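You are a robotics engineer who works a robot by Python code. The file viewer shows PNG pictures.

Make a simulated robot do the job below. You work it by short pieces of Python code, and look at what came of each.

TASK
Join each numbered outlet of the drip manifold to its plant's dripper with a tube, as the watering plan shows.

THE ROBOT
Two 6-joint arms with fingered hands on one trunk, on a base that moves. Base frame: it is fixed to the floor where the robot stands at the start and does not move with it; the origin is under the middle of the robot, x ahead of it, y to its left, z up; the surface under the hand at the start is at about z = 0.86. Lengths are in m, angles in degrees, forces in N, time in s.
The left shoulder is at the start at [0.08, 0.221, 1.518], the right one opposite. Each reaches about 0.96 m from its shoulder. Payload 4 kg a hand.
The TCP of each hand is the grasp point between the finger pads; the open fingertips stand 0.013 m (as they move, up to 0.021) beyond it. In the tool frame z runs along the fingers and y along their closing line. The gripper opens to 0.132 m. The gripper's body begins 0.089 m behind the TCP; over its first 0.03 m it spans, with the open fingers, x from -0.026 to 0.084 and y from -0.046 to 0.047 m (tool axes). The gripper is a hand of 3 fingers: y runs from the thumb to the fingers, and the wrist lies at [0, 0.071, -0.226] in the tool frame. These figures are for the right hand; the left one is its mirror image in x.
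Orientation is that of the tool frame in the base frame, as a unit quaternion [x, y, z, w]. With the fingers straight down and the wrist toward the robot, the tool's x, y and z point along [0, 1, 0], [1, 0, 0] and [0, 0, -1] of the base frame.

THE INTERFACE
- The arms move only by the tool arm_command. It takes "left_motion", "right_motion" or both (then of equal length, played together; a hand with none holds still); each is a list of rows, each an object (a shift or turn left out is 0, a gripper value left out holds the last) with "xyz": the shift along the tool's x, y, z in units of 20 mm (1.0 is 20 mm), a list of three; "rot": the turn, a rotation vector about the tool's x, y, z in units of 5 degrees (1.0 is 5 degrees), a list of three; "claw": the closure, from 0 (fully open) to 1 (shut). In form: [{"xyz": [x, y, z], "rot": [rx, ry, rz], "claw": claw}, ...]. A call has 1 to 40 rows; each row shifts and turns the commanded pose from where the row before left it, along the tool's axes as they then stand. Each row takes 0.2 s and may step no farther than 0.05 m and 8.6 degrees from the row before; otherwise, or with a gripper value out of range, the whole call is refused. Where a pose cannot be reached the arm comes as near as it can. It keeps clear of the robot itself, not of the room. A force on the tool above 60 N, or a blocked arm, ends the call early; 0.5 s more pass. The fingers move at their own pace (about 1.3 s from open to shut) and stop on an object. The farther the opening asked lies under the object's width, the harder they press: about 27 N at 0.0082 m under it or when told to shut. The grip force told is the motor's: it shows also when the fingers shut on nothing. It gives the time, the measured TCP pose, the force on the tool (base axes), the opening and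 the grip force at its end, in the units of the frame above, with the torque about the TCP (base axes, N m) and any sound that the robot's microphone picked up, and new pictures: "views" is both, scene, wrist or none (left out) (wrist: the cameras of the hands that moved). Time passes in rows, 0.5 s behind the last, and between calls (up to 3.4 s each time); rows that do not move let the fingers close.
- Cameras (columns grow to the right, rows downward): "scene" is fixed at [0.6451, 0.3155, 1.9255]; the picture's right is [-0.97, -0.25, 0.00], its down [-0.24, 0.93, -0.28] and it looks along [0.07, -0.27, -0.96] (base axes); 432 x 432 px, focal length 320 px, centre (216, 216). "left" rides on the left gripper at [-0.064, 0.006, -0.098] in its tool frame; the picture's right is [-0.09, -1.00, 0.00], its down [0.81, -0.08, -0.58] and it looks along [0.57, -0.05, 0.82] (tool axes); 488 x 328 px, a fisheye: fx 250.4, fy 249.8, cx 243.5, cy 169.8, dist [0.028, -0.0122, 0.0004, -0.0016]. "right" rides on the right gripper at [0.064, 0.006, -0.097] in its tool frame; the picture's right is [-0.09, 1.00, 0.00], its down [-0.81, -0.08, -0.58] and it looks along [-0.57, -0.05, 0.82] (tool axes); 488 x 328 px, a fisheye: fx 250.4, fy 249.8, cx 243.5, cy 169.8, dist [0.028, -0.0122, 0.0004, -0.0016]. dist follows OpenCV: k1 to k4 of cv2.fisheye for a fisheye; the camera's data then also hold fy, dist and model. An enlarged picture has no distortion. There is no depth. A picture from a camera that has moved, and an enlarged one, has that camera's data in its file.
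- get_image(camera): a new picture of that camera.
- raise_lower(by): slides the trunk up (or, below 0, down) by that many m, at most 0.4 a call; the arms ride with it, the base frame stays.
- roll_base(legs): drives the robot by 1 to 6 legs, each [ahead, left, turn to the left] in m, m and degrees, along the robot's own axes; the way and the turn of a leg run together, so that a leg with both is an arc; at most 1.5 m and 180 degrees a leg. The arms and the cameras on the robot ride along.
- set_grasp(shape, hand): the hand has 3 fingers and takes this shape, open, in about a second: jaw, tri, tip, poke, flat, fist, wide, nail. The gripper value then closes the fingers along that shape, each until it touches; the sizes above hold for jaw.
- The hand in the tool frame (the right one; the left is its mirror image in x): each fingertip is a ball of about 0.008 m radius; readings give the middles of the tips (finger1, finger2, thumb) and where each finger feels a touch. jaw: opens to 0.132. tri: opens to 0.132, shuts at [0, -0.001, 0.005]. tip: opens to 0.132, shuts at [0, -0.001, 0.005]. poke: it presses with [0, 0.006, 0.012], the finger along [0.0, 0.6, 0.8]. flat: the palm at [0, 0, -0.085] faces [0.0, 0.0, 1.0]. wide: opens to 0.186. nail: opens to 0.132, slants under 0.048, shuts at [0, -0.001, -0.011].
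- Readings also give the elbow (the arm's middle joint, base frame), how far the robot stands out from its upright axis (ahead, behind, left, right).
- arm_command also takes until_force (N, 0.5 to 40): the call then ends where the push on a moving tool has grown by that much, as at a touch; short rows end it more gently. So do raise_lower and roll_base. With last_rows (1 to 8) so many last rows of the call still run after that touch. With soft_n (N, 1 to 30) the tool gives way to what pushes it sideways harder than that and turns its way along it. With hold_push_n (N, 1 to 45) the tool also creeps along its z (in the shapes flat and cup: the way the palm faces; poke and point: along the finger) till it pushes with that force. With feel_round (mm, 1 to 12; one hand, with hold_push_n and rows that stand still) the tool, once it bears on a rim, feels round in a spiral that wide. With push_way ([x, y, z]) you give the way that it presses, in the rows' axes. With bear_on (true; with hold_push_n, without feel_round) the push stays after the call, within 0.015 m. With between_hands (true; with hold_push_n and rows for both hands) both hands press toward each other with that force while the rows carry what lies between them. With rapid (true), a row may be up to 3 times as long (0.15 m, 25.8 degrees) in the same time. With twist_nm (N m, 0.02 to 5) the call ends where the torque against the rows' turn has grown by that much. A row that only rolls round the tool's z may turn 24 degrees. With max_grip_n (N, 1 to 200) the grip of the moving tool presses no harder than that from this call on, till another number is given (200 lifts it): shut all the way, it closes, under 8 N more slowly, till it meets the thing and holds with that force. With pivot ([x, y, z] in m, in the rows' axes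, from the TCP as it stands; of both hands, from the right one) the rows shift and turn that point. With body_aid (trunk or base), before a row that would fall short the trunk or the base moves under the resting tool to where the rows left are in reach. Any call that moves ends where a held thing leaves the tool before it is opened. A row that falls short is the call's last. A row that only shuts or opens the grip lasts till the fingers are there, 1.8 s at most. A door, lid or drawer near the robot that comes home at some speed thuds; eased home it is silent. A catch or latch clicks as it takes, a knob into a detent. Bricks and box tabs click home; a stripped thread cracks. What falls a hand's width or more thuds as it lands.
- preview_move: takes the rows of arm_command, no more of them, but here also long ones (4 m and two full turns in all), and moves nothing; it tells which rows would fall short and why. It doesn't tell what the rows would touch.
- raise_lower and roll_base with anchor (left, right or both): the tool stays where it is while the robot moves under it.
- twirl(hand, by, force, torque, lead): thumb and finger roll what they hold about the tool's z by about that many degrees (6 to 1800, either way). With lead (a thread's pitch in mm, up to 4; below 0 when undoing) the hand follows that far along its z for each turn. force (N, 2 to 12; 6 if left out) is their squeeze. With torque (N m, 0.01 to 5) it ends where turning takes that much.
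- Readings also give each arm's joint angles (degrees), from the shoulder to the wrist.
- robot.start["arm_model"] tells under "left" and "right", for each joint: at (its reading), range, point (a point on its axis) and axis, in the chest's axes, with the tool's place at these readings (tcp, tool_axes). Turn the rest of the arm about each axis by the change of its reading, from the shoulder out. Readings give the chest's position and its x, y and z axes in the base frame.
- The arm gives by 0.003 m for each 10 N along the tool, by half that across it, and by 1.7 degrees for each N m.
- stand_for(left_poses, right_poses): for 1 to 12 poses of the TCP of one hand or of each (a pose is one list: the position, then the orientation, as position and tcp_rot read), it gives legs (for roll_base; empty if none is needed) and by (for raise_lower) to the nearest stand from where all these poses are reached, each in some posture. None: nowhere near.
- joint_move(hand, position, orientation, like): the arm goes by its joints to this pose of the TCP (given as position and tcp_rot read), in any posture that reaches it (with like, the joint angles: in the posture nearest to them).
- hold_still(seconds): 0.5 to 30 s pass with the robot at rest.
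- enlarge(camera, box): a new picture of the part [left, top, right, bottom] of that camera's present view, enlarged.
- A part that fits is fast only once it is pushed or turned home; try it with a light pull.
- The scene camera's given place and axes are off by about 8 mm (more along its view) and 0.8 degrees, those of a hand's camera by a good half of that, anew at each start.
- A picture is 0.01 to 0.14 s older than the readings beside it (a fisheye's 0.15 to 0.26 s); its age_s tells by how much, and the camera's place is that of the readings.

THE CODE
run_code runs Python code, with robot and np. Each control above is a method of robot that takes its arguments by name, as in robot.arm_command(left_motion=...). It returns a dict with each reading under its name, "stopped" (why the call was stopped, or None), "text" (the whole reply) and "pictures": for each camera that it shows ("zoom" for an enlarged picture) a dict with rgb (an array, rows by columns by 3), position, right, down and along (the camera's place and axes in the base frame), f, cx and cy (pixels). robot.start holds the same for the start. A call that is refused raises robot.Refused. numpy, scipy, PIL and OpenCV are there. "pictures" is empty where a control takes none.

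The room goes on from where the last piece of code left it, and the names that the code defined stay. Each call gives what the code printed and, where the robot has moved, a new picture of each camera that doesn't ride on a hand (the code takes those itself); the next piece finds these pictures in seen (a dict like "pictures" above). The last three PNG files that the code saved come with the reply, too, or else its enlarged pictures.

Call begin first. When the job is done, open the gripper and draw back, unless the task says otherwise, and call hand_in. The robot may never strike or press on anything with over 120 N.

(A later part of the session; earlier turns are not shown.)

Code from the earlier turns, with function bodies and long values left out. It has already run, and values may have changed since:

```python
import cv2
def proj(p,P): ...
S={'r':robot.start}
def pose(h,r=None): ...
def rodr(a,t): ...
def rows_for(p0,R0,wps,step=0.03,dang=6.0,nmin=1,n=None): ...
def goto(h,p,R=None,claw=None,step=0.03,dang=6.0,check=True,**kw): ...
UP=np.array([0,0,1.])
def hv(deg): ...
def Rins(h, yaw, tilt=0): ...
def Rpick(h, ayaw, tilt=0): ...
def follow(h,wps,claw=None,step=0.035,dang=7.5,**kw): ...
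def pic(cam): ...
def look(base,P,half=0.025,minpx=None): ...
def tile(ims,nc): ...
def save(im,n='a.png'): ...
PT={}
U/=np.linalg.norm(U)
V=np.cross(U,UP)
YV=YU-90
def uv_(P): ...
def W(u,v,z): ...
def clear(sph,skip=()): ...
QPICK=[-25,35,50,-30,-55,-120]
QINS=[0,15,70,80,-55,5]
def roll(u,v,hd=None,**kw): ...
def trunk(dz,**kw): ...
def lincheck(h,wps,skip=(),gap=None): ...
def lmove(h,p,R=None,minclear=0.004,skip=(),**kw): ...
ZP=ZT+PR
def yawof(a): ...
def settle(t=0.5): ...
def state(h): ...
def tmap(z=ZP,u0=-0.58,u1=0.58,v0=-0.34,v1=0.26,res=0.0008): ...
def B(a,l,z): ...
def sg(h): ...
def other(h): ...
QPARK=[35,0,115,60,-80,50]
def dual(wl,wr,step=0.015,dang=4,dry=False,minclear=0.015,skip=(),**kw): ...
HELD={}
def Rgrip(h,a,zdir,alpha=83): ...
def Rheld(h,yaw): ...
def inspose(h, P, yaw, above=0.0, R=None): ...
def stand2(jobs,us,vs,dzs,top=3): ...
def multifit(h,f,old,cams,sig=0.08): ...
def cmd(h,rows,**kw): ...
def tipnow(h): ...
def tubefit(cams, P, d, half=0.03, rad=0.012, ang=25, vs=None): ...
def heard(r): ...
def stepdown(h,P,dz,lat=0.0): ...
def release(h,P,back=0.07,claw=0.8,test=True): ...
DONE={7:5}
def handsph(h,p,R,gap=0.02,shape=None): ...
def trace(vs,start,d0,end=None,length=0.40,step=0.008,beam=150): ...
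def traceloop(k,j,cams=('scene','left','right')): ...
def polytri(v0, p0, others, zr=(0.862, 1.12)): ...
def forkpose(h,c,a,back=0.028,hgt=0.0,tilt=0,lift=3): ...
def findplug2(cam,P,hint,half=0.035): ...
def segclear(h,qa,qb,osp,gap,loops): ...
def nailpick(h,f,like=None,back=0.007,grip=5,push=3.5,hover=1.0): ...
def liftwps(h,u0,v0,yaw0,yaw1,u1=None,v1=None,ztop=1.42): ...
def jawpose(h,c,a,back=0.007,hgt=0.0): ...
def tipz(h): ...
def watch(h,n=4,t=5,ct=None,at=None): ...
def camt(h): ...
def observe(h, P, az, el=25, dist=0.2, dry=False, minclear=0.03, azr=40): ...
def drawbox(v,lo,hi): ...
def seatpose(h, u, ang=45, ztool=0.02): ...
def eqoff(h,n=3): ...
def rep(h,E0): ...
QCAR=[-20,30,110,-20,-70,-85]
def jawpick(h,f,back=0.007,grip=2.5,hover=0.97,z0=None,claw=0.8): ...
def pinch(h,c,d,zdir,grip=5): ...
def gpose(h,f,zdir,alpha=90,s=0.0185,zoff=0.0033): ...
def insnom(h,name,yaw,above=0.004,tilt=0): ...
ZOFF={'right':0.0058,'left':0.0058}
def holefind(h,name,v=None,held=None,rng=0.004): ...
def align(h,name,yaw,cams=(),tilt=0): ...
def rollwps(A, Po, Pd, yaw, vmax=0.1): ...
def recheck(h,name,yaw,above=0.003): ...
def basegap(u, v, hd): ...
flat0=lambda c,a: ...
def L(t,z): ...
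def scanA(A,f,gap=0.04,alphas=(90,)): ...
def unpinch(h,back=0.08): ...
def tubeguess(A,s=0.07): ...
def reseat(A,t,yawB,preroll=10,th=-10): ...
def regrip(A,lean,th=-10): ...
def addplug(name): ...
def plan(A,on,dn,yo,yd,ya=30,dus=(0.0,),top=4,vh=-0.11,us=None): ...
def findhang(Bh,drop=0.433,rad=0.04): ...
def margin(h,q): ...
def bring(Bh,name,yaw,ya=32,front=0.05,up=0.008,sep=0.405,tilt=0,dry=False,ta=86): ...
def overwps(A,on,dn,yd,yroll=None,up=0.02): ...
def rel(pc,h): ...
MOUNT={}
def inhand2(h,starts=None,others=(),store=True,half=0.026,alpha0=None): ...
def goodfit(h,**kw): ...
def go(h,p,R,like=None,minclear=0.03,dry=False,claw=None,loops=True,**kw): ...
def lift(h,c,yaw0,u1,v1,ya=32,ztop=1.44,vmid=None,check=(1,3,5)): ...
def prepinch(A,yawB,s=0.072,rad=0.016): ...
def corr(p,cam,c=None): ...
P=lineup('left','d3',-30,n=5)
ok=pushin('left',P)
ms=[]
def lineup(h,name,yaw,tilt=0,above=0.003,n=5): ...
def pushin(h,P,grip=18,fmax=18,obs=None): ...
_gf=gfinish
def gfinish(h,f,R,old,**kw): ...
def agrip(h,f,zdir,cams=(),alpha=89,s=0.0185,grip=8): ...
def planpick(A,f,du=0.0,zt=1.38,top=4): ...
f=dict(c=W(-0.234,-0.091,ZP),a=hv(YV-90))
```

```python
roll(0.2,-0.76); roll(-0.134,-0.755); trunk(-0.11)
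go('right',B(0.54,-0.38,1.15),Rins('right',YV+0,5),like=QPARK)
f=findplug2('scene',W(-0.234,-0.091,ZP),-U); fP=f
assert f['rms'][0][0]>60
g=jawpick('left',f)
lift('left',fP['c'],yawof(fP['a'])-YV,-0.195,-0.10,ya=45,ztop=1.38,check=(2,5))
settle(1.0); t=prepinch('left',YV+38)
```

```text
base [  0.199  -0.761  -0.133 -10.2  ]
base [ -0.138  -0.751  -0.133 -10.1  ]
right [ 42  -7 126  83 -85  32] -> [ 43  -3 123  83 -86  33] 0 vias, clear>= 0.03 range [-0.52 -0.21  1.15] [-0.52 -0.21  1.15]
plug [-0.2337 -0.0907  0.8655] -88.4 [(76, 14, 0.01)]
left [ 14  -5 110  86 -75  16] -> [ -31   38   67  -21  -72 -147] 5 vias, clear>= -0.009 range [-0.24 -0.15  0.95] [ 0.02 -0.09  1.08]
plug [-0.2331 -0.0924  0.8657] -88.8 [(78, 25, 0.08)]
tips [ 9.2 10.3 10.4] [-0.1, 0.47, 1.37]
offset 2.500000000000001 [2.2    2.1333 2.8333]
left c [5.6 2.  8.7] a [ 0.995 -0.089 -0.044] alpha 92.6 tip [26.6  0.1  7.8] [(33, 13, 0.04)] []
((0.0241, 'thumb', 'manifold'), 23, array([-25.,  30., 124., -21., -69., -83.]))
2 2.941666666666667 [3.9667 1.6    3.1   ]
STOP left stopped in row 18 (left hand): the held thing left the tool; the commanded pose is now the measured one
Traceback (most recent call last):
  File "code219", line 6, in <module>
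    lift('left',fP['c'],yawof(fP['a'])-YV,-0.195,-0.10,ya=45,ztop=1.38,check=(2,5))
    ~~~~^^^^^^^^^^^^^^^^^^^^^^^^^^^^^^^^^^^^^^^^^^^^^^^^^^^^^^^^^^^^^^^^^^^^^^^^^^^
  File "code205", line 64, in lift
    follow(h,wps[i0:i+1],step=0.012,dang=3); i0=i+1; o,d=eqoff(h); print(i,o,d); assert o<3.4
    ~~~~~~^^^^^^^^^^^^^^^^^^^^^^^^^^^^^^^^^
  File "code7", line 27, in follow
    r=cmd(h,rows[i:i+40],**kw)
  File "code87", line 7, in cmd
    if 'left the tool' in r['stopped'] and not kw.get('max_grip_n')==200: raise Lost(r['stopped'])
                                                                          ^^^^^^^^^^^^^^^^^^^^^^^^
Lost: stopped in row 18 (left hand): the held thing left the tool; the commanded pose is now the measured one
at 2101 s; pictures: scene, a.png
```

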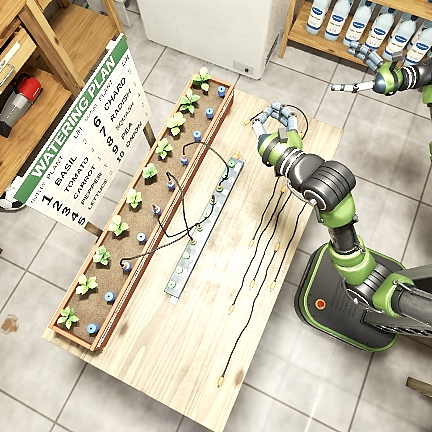

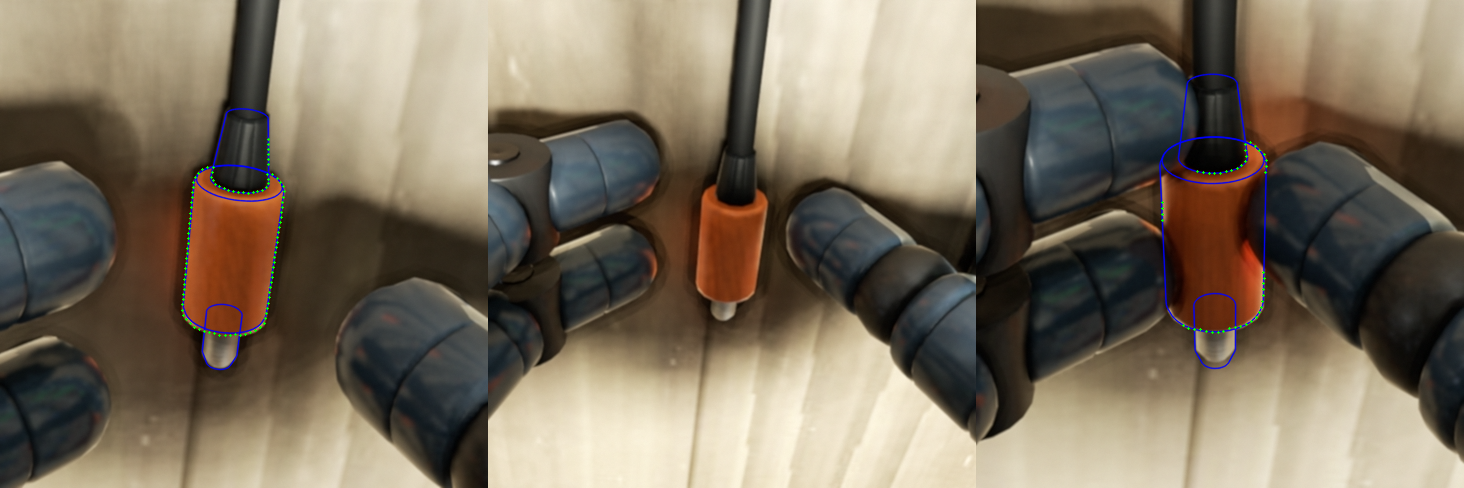

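```python
print(heard(S['r']),uv_(pose('left')[0])); settle(1); print(heard(S['r']))
go('left',B(0.56,0.30,1.2),Rins('left',YV+0,5),like=QPARK,claw=0.8)
save(tmap(),'map.png')
```

```text
heard: thud [-0.2109 -0.0949  1.2795]

left [ -19   27  118    1  -68 -103] -> [ 30  -4 133  74 -77  45] 0 vias, clear>= 0.03 range [-0.2  -0.19  1.2 ] [ 0.16 -0.1   1.3 ]
at 2113 s; pictures: scene, map.png
```

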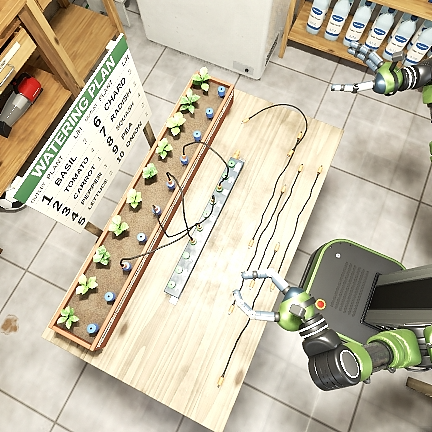

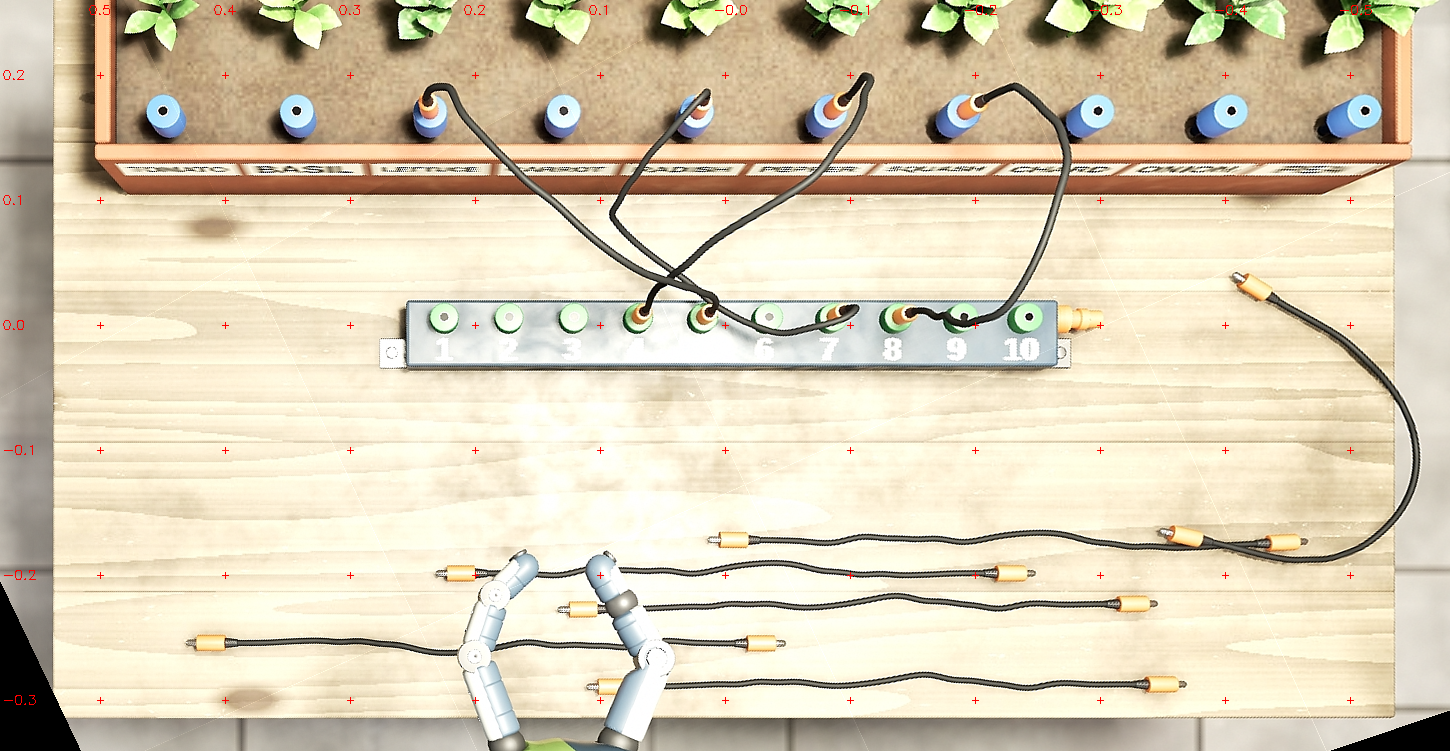

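```python
f=findplug2('scene',W(-0.42,0.031,ZP),hv(YV+58)); fP=f
pp,Rp=jawpose('right',f['c'],f['a'],0.001); print(clear(handsph('right',pp,Rp,0.026),('table',)))
def planpick(A,f,Pt,ya=45,yb=38,top=4,us=None,back=0.001):
    Bh=other(A); s=sg(A); u0,v0,_=uv_(f['c']); pp,Rp=jawpose(A,f['c'],f['a'],back)
    jobs=[(A,(pp,Rp),QPICK),(A,(pp+UP*0.1,Rp),QPICK),(A,(Pt,Rpick(A,YV+s*ya,92)),QCAR),(Bh,(Pt-UP*0.075,Rins(Bh,YV-s*yb,0)),QINS),(Bh,(Pt-UP*0.075-hv(YV-s*yb)*0.08,Rins(Bh,YV-s*yb,0)),QINS)]
    out=stand2(jobs,np.round(u0-s*np.arange(-0.1,0.26,0.05),3) if us is None else us,[v for v in np.round(np.arange(-0.63,-0.861,-0.03),3) if 0.5<v0-v<0.72],[0.04,-0.02,-0.08,-0.14],top=top)
    for o in out: print(o)
    return out
for z in (1.08,1.14):
  for ya,yb in ((45,38),(35,45)):
    print(z,ya,yb); o=planpick('right',f,W(-0.39,-0.03,z),ya,yb,top=2)
```

```text
plug [-0.4234  0.0306  0.8655] 58.3 [(80, 0, 0.0)]
(0.025, 'thumb', 'planter')
1.08 45 38
(25.6, -0.423, -0.63, -0.14, [[-26, 33, 65, -34, -77, -121, 0.136], [-26, 36, 77, -33, -89, -129, 0.173], [-25, -5, 113, -52, -26, -40, 0.145], [1, 1, 96, 89, -79, 7, 0.086], [10, -8, 105, 90, -88, 7, 0.086]])
(24.0, -0.423, -0.66, -0.14, [[-25, 39, 56, -34, -73, -119, 0.136], [-25, 41, 69, -33, -86, -128, 0.189], [-23, -1, 109, -49, -24, -43, 0.147], [1, 5, 90, 89, -79, 6, 0.086], [9, -4, 100, 90, -87, 7, 0.086]])
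1.08 35 45
(25.8, -0.373, -0.66, -0.08, [[-21, 36, 51, -34, -64, -119, 0.136], [-21, 35, 68, -31, -78, -128, 0.189], [-22, -5, 103, -78, -28, -13, 0.153], [-4, 11, 74, 91, -81, -6, 0.086], [4, 1, 85, 90, -89, -4, 0.086]])
(25.8, -0.373, -0.66, -0.14, [[-21, 35, 63, -32, -73, -125, 0.137], [-21, 37, 75, -31, -86, -133, 0.179], [-22, -4, 112, -61, -31, -32, 0.151], [-4, 9, 85, 89, -81, 5, 0.086], [4, 1, 96, 90, -89, 6, 0.086]])
1.14 45 38
(28.3, -0.373, -0.66, -0.14, [[-21, 35, 63, -32, -73, -125, 0.137], [-21, 37, 75, -31, -86, -133, 0.179], [-15, 0, 119, -22, -29, -69, 0.171], [-6, 6, 99, 85, -73, 16, 0.131], [1, -3, 110, 87, -79, 17, 0.143]])
(27.9, -0.423, -0.66, -0.14, [[-25, 39, 56, -34, -73, -119, 0.136], [-25, 41, 69, -33, -86, -128, 0.189], [-23, 2, 116, -36, -32, -57, 0.169], [1, 6, 100, 87, -79, 16, 0.132], [9, -3, 110, 89, -87, 17, 0.143]])
1.14 35 45
(25.8, -0.373, -0.66, -0.08, [[-21, 36, 51, -34, -64, -119, 0.136], [-21, 35, 68, -31, -78, -128, 0.189], [-22, -4, 112, -61, -31, -32, 0.208], [-4, 9, 85, 89, -81, 5, 0.131], [4, 1, 96, 90, -89, 6, 0.146]])
(25.8, -0.373, -0.66, -0.14, [[-21, 35, 63, -32, -73, -125, 0.137], [-21, 37, 75, -31, -86, -133, 0.179], [-22, -1, 119, -49, -37, -47, 0.176], [-4, 10, 95, 88, -82, 15, 0.124], [4, 1, 105, 90, -89, 16, 0.135]])
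at 2113 s; pictures: 3346_zoom.png
```

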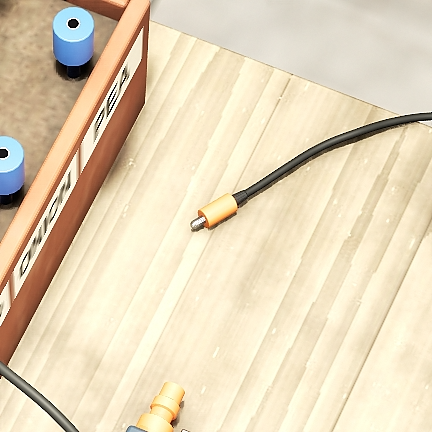

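```python
go('left',B(0.55,0.22,1.15),Rins('left',YV-10,0),like=QINS,claw=0.6)
roll(-0.41,-0.755); roll(-0.41,-0.657); trunk(-0.14); state('left')
f=findplug2('scene',fP['c'],fP['a']) or fP
if f['rms'][0][0]>60: fP=f
g=jawpick('right',fP,back=0.001); state('right')
```

```text
left [ 30  -5 134  75 -77  44] -> [ 22 -12 128  82 -74  27] 0 vias, clear>= 0.03 range [ 0.08 -0.2   1.15] [ 0.15 -0.19  1.19]
base [ -0.4    -0.756  -0.109 -10.2  ]
base [ -0.413  -0.661  -0.11  -10.2  ]
left uvz [-0.1935 -0.1081  1.1204] gap 0.0527 grip 0.0 F [0.2, 0.2, 0.6] touch None tips [[-0.0118, 0.0335, 0.0052], [0.0114, 0.0347, 0.0051], [-0.0003, -0.035, 0.0047]]
plug [-0.4235  0.0306  0.8655] 58.4 [(81, 0, 0.0)]
right [ 44  -4 124  84 -87  34] -> [ -24   40   69  -32  -85 -129] 0 vias, clear>= 0.03 range [-0.79 -0.11  0.95] [-0.42  0.06  1.12]
plug [-0.4221  0.0311  0.8654] 58.4 [(74, 23, 0.07)]
tips [10.1 11.1 11.6] [-0.31, -0.31, 1.49]
offset 1.3250000000000002 [0.4667 0.6333 2.1   ]
right c [ 0.1 -0.5  9.7] a [-0.997 -0.033 -0.069] alpha 93.9 tip [-20.9  -1.2   8.3] [(36, 21, 0.05)] []
right uvz [-0.4219  0.0307  0.8874] gap 0.0093 grip 2.6 F [-0.12, 0.06, 0.21] touch [[0.011, 0.0063, 0.0056], [-0.0103, 0.0051, 0.0061], [0.0001, -0.0073, 0.0057]] tips [[0.0112, 0.0129, 0.0053], [-0.0116, 0.0121, 0.0056], [-0.0002, -0.0141, 0.0038]]
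at 2145 s; pictures: scene, a.png
```

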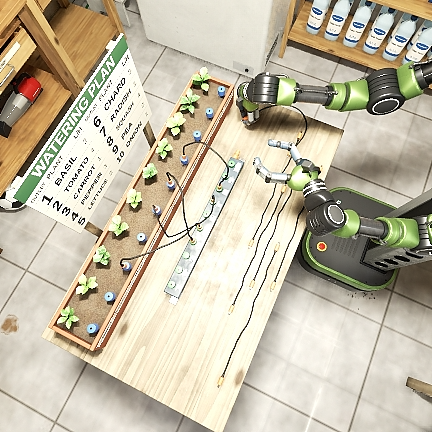

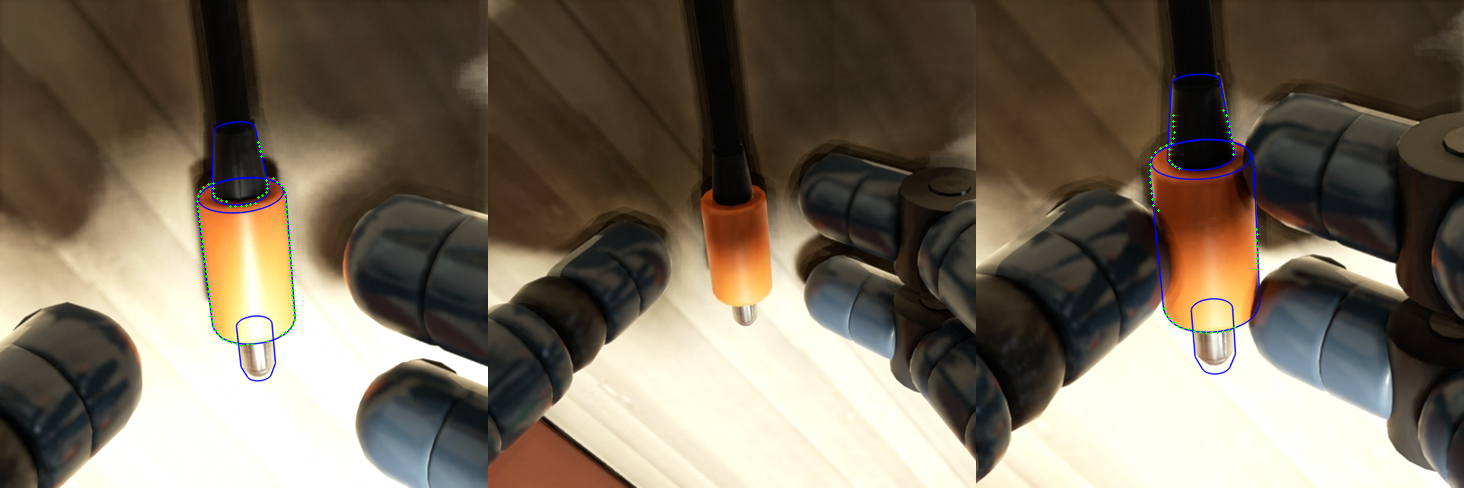

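```python
def lowlift(h,c,yaw0,Pt,ya=38,tilts=(14,34,52,70,84,90)):
    s=sg(h); c=np.array(c); wps=[]; z0=c[2]; H=Pt[2]-z0
    for fz,t,k in zip((0.16,0.34,0.53,0.74,0.92,1.0),tilts,(0,0.05,0.15,0.4,0.75,1.0)):
        p=c+(Pt-c)*k; p[2]=z0+H*fz; wps.append((p,Rpick(h,YV+yaw0+(s*ya-yaw0)*min(1,k*1.3),t)))
    print(lincheck(h,wps)); tx=robot.preview_move(**{h+'_motion':rows_for(*pose(h),wps,0.04,8)})['text']
    if 'fall short' in tx: raise Exception(tx)
    for i,w in enumerate(wps):
        follow(h,[w],step=0.012,dang=3.5)
        if i%2:
            o,d=eqoff(h,2); print(i,o and round(o,1),d)
            if o is None or o>3.0 or np.abs(d).max()>4.5: state(h); raise Exception('grip creeping')
lowlift('right',fP['c'],yawof(fP['a'])-YV,W(-0.385,-0.035,1.12))
HELD['right']=(np.array([-0.0005,0,0.007]),np.array([-1,-0.03,0.0]))
t=prepinch('right',YV-42,s=0.075)
```

```text
((0.0197, 'tip', 'table'), 32, array([-27.,   0., 115., -51., -38., -45.]))
1 0.9 [ 0.45 -0.1   1.7 ]
3 1.9 [0.8 0.6 3.2]
5 1.9 [0.45 1.3  2.95]
left [ 22 -12 128  82 -74  27] -> [ 11   0 103  90 -93  13] 5 vias, clear>= 0.028 range [-0.32 -0.12  1.03] [-0.2  -0.09  1.1 ]
tube [-0.384  -0.0348  1.0389] [-0.5   0.18 -0.85] 0.86
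(np.float64(1.6916666666666669), array([0.5333, 1.3   , 2.4667]))
at 2164 s; pictures: scene, a.png
```

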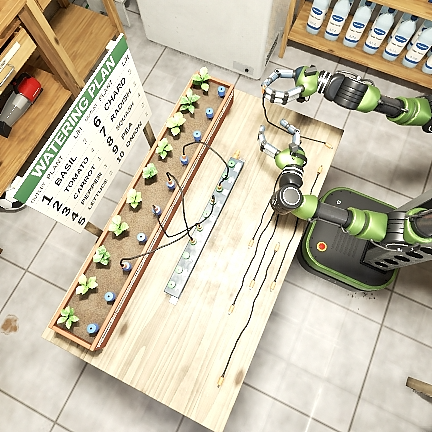

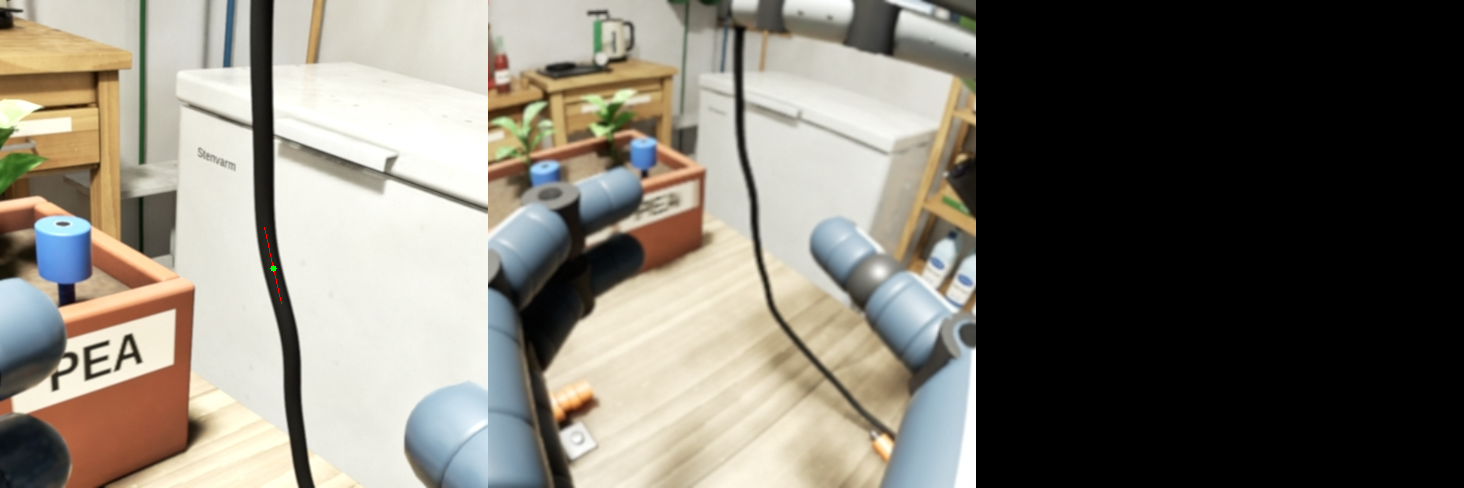

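```python
def tubemeas(A,s=0.075,rad=0.014):
    Bh=other(A); p,R=pose(A); d=R[:,0]*sg(A); P=p+R@np.array([sg(A)*0.055,0,0.006])
    t=tubefit([Bh,A],P,d,rad=rad)
    if len(t['vs'])<2: raise Exception('one view only')
    t['c']=t['c']+t['a']*(s-0.055); ims=t['ims']
    v=look(pic(Bh),t['c'],0.04); im=v['rgb'].astype(np.uint8).copy(); cv2.circle(im,tuple(np.round(proj(v,t['c'])).astype(int).tolist()),4,(255,0,0),-1)
    save(tile(ims+[cv2.resize(im,(488,488))],3)); print(uv_(t['c'])); return t
def prepinch(A,yawB,s=0.075):
    Bh=other(A); p,R=pose(A); d=R[:,0]*sg(A); P=p+R@np.array([sg(A)*s,0,0.006]); Rb=Rgrip(Bh,d,hv(yawB),90)
    go(Bh,P-Rb[:,2]*0.08,Rb,like=QINS,claw=0.6); settle(0.7)
    return tubemeas(A,s)
t=tubemeas('right')
```

```text
tube [-0.3816 -0.0301  1.0654] [-0.12 -0.05 -0.99] 0.89
[-0.3841 -0.031   1.0456]
at 2164 s; pictures: a.png
```

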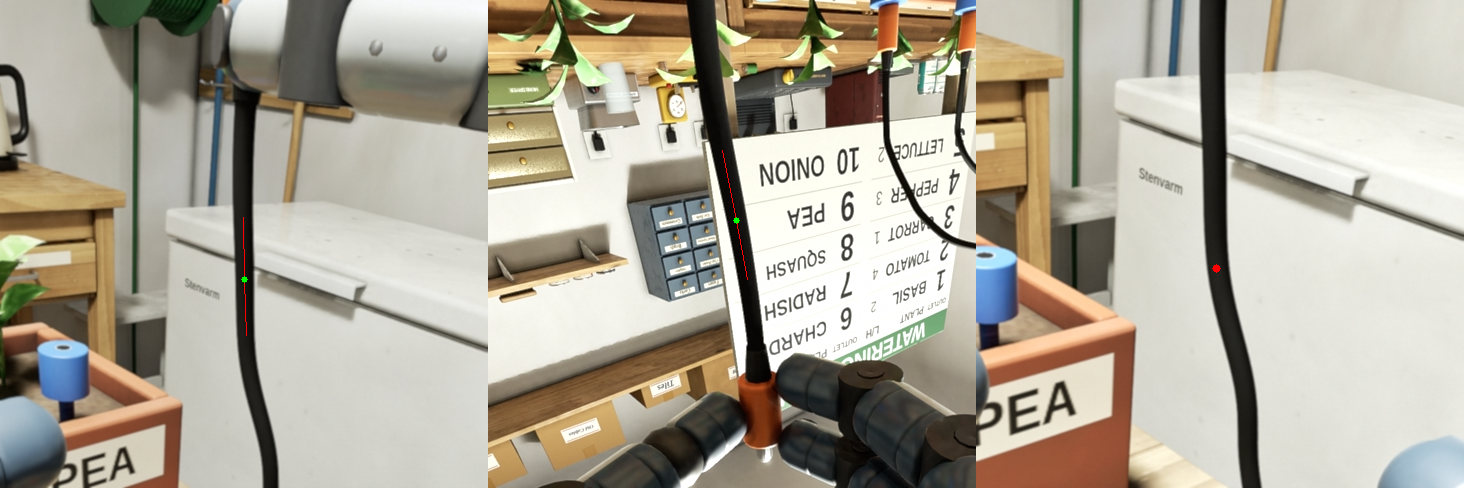

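```python
g=reseat('right',t,YV-42,preroll=10,th=-5)
unpinch('left',0.07); print(eqoff('right'))
plan('right','o6','d8',10,30,dus=(0.0,0.05),vh=-0.10,top=3)
for yo in (-10,0,10):
    p,R=insnom('left','o6',yo,-0.01); print(yo,clear(handsph('left',p,R,0.012),('manifold','table')),clear(handsph('left',p,R,0.024),('manifold','table')))
```

```text
hands (0.021, 'thumb', 'cam')
 pinch spread 18.0 3.7 (np.float64(2.383333333333333), array([1.9667, 2.1667, 2.7   ]))
hang [-0.3838 -0.0307  1.1205] axis [-0.055 -0.022  0.998] [(78, 33, 0.06)] [] 46 398
 plug in tool [-0.1 -2.8  3.8] [-1.   -0.03 -0.05]
  fit [-0.3838 -0.0306  1.1206] [-0.056 -0.022  0.998] [78] []
  [-30.   0. 112. -65. -41. -29.] (0.021, 'fing', 'thumb') ((0.1544, 'cam', 'table'), 33, array([-30.,   0., 112., -65., -41., -29.]))
  fit [-0.3847 -0.031   1.122 ] [-0.048 -0.017  0.999] [77] []
  left to go (tool mm) [-0.1 -1.9 -1. ]
  fit [-0.3855 -0.0313  1.1224] [-0.05  -0.021  0.999] [77] []
  left to go (tool mm) [-0.  -0.5  0.2]
  touch z-offsets [-0.5 -0.2  0.4] mean 0.0
right uvz [-0.388  -0.0365  1.1146] gap 0.006 grip 8.3 F [0.28, 0.25, -0.13] touch [[0.0112, 0.0022, 0.0037], [-0.0125, 0.0049, 0.0056], [-0.0003, -0.0082, 0.0034]] tips [[0.0115, 0.0083, 0.0045], [-0.0116, 0.0114, 0.0051], [0.0002, -0.0129, 0.0036]]
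right c [-7.5 -1.3  5.7] a [-1.    -0.005  0.023] alpha 88.7 tip [-28.6  -1.4   6.2] [(31, 15, 0.05)] []
 unpinch gaps (0.021, 'thumb', 'fing') (0.034, 'thumb', 'cam')
(np.float64(0.041666666666666186), array([-0.4667,  0.0333,  0.3   ]))
0.0 (23.9, -0.225, -0.69, -0.12, [[1, 0, 82, 103, -32, -16, 0.019], [-44, 39, 97, -61, -68, -55, 0.219], [19, -8, 101, 89, -74, 3, 0.081], [-53, 43, 112, -64, -82, -70, 0.243], [-3, 35, 47, 94, -67, -9, 0.104]])
0.0 (23.8, -0.275, -0.66, -0.12, [[10, -4, 86, 99, -40, -12, 0.019], [-50, 41, 93, -66, -71, -51, 0.223], [29, -9, 102, 90, -84, 3, 0.081], [-59, 45, 106, -70, -83, -66, 0.25], [-9, 29, 56, 93, -61, -5, 0.103]])
0.0 (23.8, -0.275, -0.69, -0.12, [[9, 1, 81, 100, -40, -13, 0.019], [-48, 43, 88, -65, -69, -50, 0.238], [27, -5, 98, 90, -82, 3, 0.081], [-56, 47, 103, -68, -81, -65, 0.262], [-8, 36, 44, 95, -62, -11, 0.104]])
0.05 (24.1, -0.225, -0.66, -0.06, [[1, -1, 73, 118, -36, -33, 0.02], [-47, 31, 100, -64, -68, -49, 0.244], [29, -8, 90, 91, -84, -8, 0.081], [-59, 38, 107, -71, -81, -60, 0.279], [-4, 32, 40, 97, -68, -19, 0.105]])
0.05 (24.1, -0.175, -0.69, -0.12, [[-6, 0, 81, 108, -25, -20, 0.019], [-40, 35, 105, -56, -68, -60, 0.203], [19, -8, 101, 89, -74, 3, 0.081], [-53, 43, 112, -64, -82, -70, 0.243], [2, 35, 47, 93, -72, -9, 0.104]])
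0.05 (23.9, -0.225, -0.69, -0.12, [[1, 0, 82, 103, -32, -16, 0.019], [-44, 39, 97, -61, -68, -55, 0.219], [27, -5, 98, 90, -82, 3, 0.081], [-56, 47, 103, -68, -81, -65, 0.262], [-3, 35, 47, 94, -67, -9, 0.104]])
-10 (0.0002, 'fing', 'po5') (-0.0044, 'fing', 'po5')
0 (0.0024, 'fing', 'po5') (-0.0011, 'fing', 'po5')
10 (0.0068, 'thumb', 'po7') (0.0029, 'thumb', 'po7')
at 2214 s; pictures: scene, b.png, a.png
```

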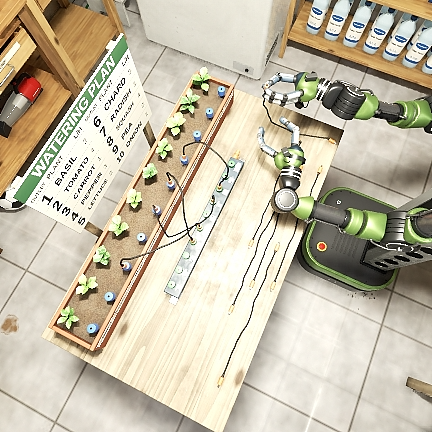

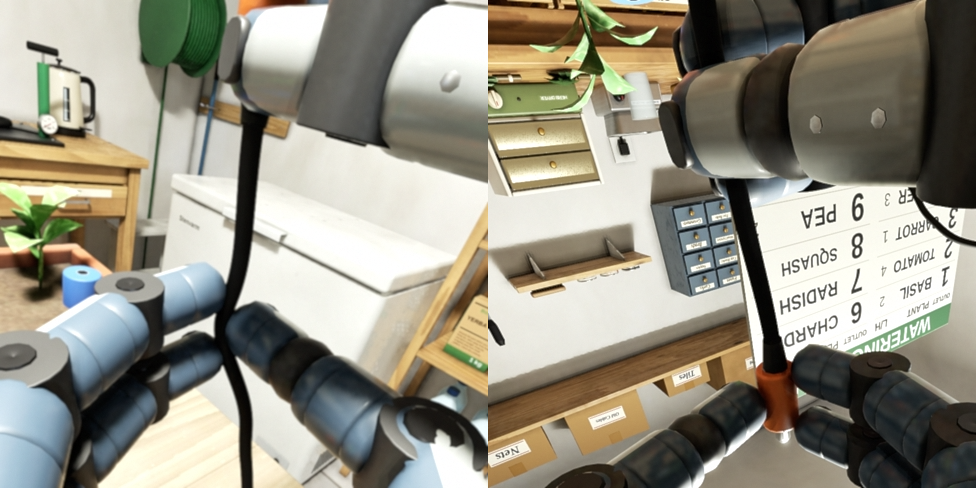

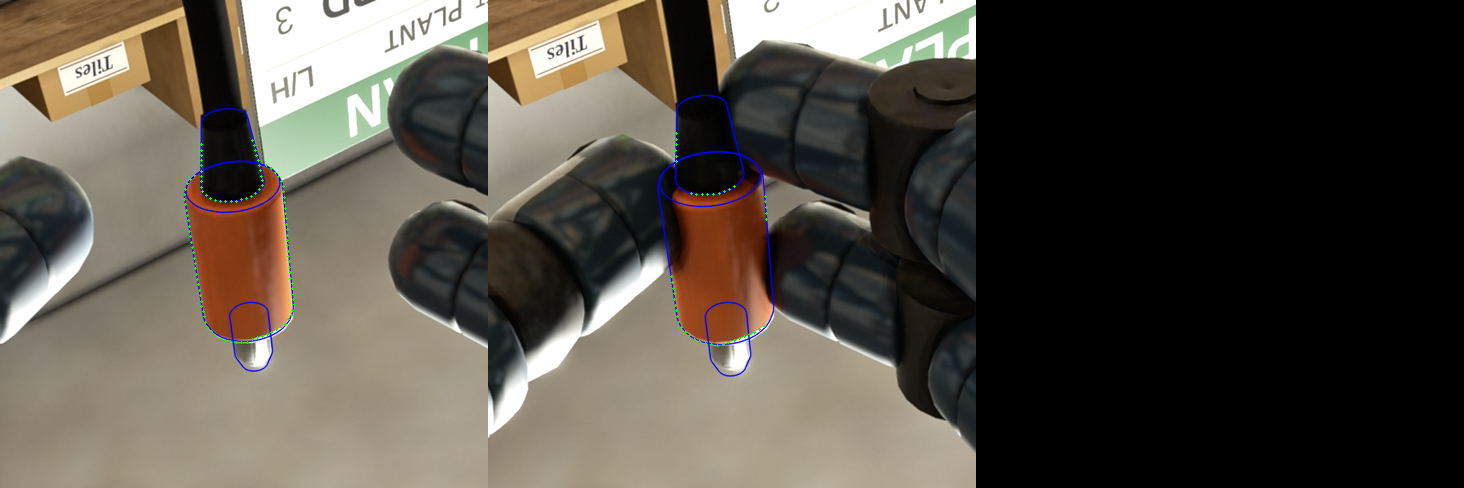

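```python
def hoist(A,Pt,ya=32):
    Bh=other(A); s=sg(A); Pt=np.array(Pt); p,R=pose(A)
    go(Bh,W(uv_(Pt)[0]+s*0.15,uv_(Pt)[1]-0.04,1.05),Rins(Bh,YV-s*12,0),like=QINS,claw=0.0)
    pm=p+(Pt-p)*0.4; pm[2]=max(p[2],1.28); wps=[(pm,Rpick(A,YV+s*(ya+5),88)),(Pt,Rpick(A,YV+s*ya,88))]; print(lincheck(A,wps))
    follow(A,wps[:1],step=0.012,dang=3); follow(A,wps[1:],step=0.008,dang=3); print(eqoff(A,2)); settle(3)
hoist('right',W(-0.36,-0.08,1.43))
f=findhang('left',rad=0.05)
```

```text
left [  8  -1  97 103 -88  16] -> [ 21 -16 119  86 -73  14] 4 vias, clear>= 0.006 range [-0.33 -0.12  1.04] [-0.21 -0.09  1.12]
((0.1471, 'elbow', 'table'), 13, array([-38.,  37., 134., -46., -85., -85.]))
(np.float64(-0.15000000000000022), array([-1.05,  0.15,  0.15]))
hang [-0.3696 -0.0914  0.9981] axis [ 0.031 -0.015 -0.999] [(15, 32, 0.08), (64, 9, 0.26)] [ 0.8 -0.1] 38 203
at 2229 s; pictures: scene, b.png
```

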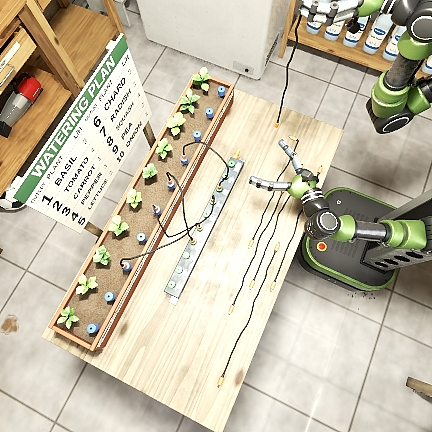

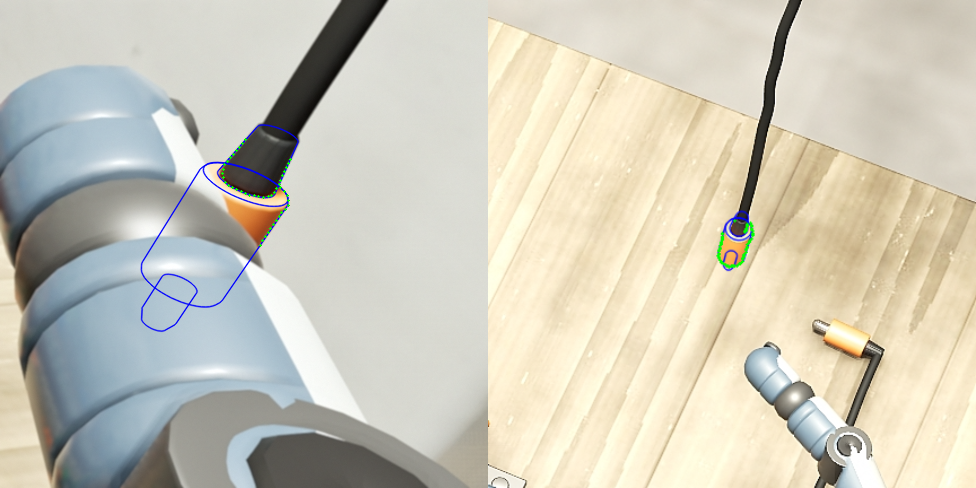

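```python
ims=[look(pic('scene'),W(-0.42,-0.165,ZP),0.04)['rgb']]
g=agrip('left',f,hv(YV-12),alpha=88.5)
z=look(pic('scene'),W(-0.40,-0.165,ZP),0.08); ims.append(z['rgb']); save(tile(ims,2),'b.png')
```

```text
left [ 22 -17 120  86 -74  13] -> [ -5 -23 119  80 -48  13] 0 vias, clear>= 0.03 range [-0.33 -0.14  1.01] [-0.23 -0.12  1.04]
  fit [-0.3684 -0.0915  0.9981] [ 0.015 -0.032 -0.999] [66] []
  fit [-0.3685 -0.0897  0.9981] [ 0.014 -0.042 -0.999] [78] []
  left to go (tool mm) [ 0.1 -0.5  1.4]
  fit [-0.3688 -0.0899  0.9976] [ 0.013 -0.04  -0.999] [77] []
  left to go (tool mm) [ 0.5  0.8 -0. ]
  touch z-offsets [-2.8 -0.5 -1.2] mean -1.4
  touch z-offsets [-2.   0.   1.4] mean 0.2
left uvz [-0.3684 -0.0967  1.0054] gap 0.005 grip 8.0 F [-0.02, 0.33, -0.3] touch [[-0.0108, 0.0055, 0.0026], [0.0108, 0.0062, 0.0057], [-0.0006, -0.0061, 0.0045]] tips [[-0.0116, 0.0098, 0.0048], [0.0119, 0.0121, 0.0058], [0.0, -0.0117, 0.0033]]
left c [8.1 0.9 6.4] a [ 0.996 -0.072  0.046] alpha 87.3 tip [29.1 -0.6  7.3] [(33, 21, 0.01)] []
at 2256 s; pictures: scene, a.png, b.png
```

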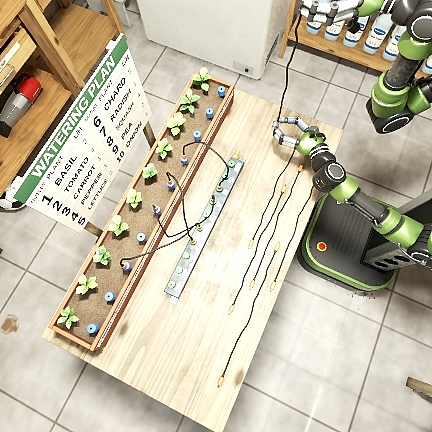

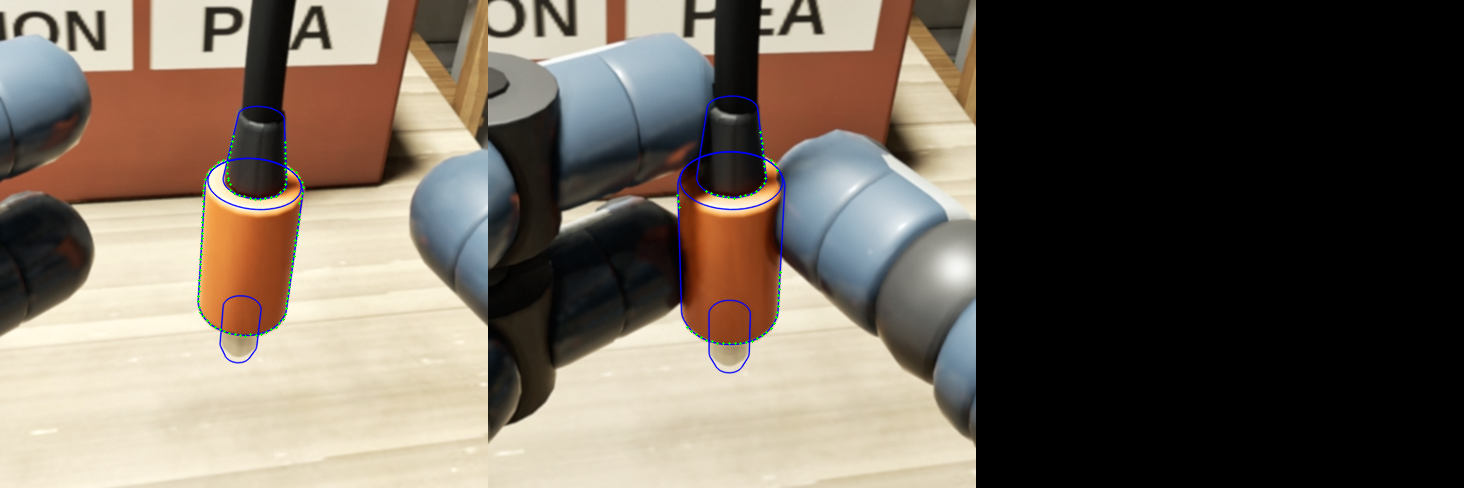

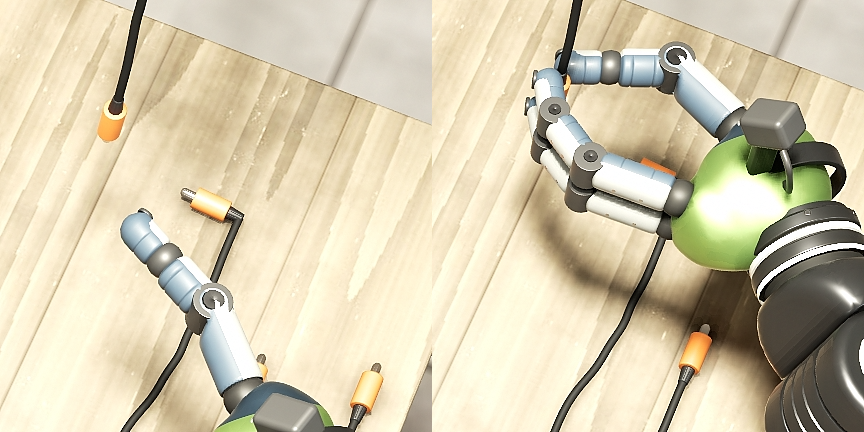

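```python
lmove('right',pose('left')[0]+UP*0.41,Rpick('right',YV+32,88),step=0.006,dang=2)
roll(-0.235,-0.68); trunk(-0.125)
pl_=pose('left')[0]; tg=W(-0.035,-0.10,1.0); dual([(tg,Rins('left',YV+5,0))],[(tg+UP*0.41,Rpick('right',YV+32,88))],step=0.012)
bring('left','o6',7,ya=32,ta=88); settle(1)
P=lineup('left','o6',7)
save(tile([look(pic('left'),PT['o6']+UP*0.02,0.07)['rgb'],cv2.resize(look(pic('scene'),PT['o6'],0.08)['rgb'],(488,488))],2),'b.png')
```

```text
base [ -0.225  -0.683  -0.139 -10.4  ]
clear (0.0812, 'wrist', 'table', 'left') hands (0.139, 'flange', 'elbow') margin 9 rows 13 [  5. -17. 109.  87. -40.   4.] [-52.  39. 115. -62. -79. -69.]
clear (0.0067, 'fing', 'po5', 'left') hands (0.157, 'fore', 'elbow') margin 11 rows 16 [  4.  -2.  88.  87. -37.  -1.] [-44.  37. 100. -60. -67. -55.]
left c [8.1 1.  6.5] a [ 0.995 -0.068  0.066] alpha 86.2 tip [29.1 -0.4  7.9] [(30, 21, 0.06)] []
  hole o6 [-1.3  0.2] 0.98
  tip over hole [ 0.7 -0.1  8.3] lean 1.3
left c [8.1 1.1 6.4] a [ 0.996 -0.067  0.064] alpha 86.3 tip [29.1 -0.4  7.8] [(33, 21, 0.06)] []
  hole o6 [-0.2  0.9] 0.96
  tip over hole [-1.2 -0.3  3.6] lean 0.2
left c [8.  1.1 6.4] a [ 0.996 -0.067  0.067] alpha 86.2 tip [29.  -0.3  7.8] [(33, 22, 0.06)] []
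  hole o6 [-0.1  0.1] 0.96
  tip over hole [ 1.4 -0.1  2.7] lean 0.4
left c [8.1 1.  6.4] a [ 0.996 -0.067  0.066] alpha 86.2 tip [29.1 -0.4  7.8] [(32, 22, 0.0)] []
  hole o6 [0.1 0.6] 0.96
  tip over hole [-1.1  0.5  3.4] lean 0.3
at 2273 s; pictures: scene, a.png, b.png
```

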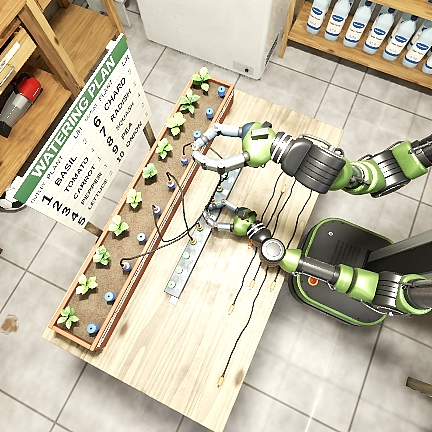

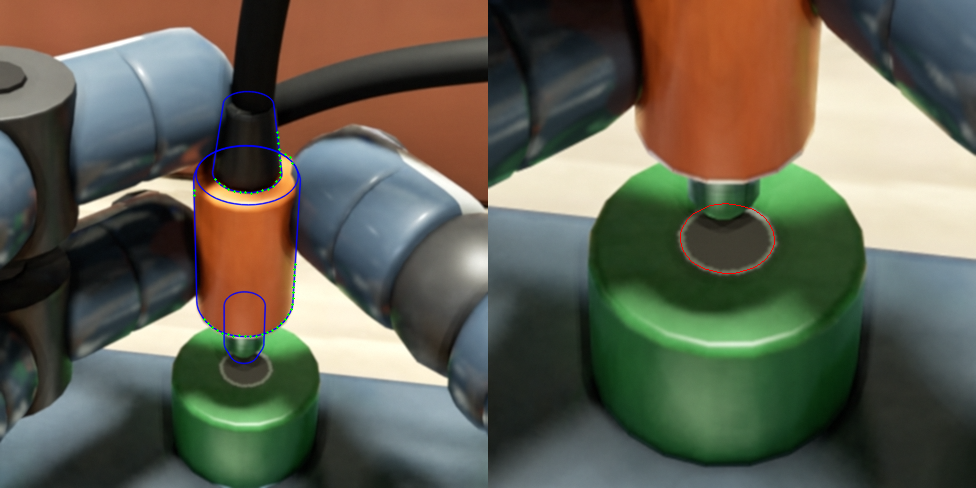

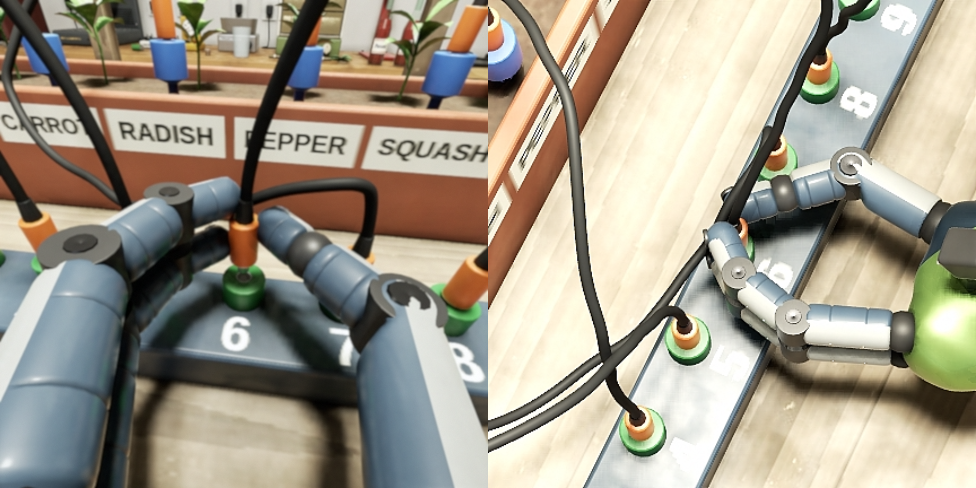

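```python
def lineup(h,name,yaw,tilt=0,above=0.003,n=6):
    for k in range(n):
        g=goodfit(h,sig=(0.001,0.04)); hf=holefind(h,name,held=h,rng=0.006)
        if hf is None or hf['sc']<0.6:
            save(tile([g['ims'][0]]+([hf['im']] if hf else []),2)); raise Exception('hole not seen')
        P=PT[name]+hf['off']; e=(tipnow(h)-P)*1000; a=pose(h)[1]@HELD[h][1]; lean=np.degrees(np.arccos(-a[2])); print('  tip over hole',np.round(e,1),'lean %.1f'%lean)
        if np.hypot(*e[:2])<(0.8 if k<3 else 1.3) and 1<e[2]<5.5 and lean<tilt+2.5: break
        R=Rheld(h,yaw)
        if tilt: R=rodr(np.cross(UP,hv(YV+yaw)),np.radians(tilt))@R
        p0,R0=pose(h)
        if np.hypot(*e[:2])<2.5 and e[2]<5.5 and lean<tilt+2.5: goto(h,p0-np.array([e[0],e[1],e[2]-3])*0.0006,R0,check=False)
        else: lmove(h,*inspose(h,P,yaw,above,R),step=0.006,minclear=0.0)
        settle(0.7)
    else: raise Exception('not lined up')
    save(tile([g['ims'][0],hf['im']],2)); return P
P=lineup('left','o6',7)
ok=pushin('left',P)
if ok: release('left',P,back=0.06,claw=0.85); addplug('o6')
```

```text
left c [8.1 1.1 6.4] a [ 0.996 -0.066  0.067] alpha 86.1 tip [29.1 -0.3  7.8] [(33, 22, 0.06)] []
  hole o6 [0.1 0.6] 0.96
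  tip over hole [-1.2  0.5  3.5] lean 0.3
left c [8.1 1.  6.5] a [ 0.995 -0.067  0.068] alpha 86.1 tip [29.2 -0.4  7.9] [(32, 22, 0.05)] []
  hole o6 [-0.   0.7] 0.96
  tip over hole [-1.   0.4  3.4] lean 0.3
left c [8.2 1.1 6.5] a [ 0.995 -0.067  0.069] alpha 86.1 tip [29.2 -0.4  7.9] [(32, 22, 0.03)] []
  hole o6 [-0.2 -0.1] 0.96
  tip over hole [-0.2  0.2  3.9] lean 0.3
heard: snap
2.3:0.1 0.7:-0.0 -1.9:0.0 -2.7:-0.2 -3.8:1.8 -4.9:3.2 -5.2:4.6 -6.6:5.6 -6.1:7.0 -9.1:9.2 -10.0:11.3 -10.2:11.9 -11.0:9.3 [ 1.  -1.4  9.3]
SNAP
   [  1.5   0.6 -10.9] [-0.28 -1.39  6.64] 17.6
   [  1.1   0.5 -10.8] [ 0.99 -0.89  2.72] 17.6
   [  0.8   0.4 -10.7] [ 1.98 -0.84  1.13] 17.9
   [  0.7   0.5 -10.2] [ 1.66 -1.01 -4.32] 18.0
pull -4.32 moved 0.9
left uvz [-0.0347 -0.0642  0.9267] gap 0.0201 grip 0.1 F [-0.4, -0.4, 0.7] touch None tips [[-0.0124, 0.0182, 0.005], [0.0115, 0.0181, 0.0043], [-0.0006, -0.0192, 0.0042]]
at 2301 s; pictures: scene, a.png, b.png
```

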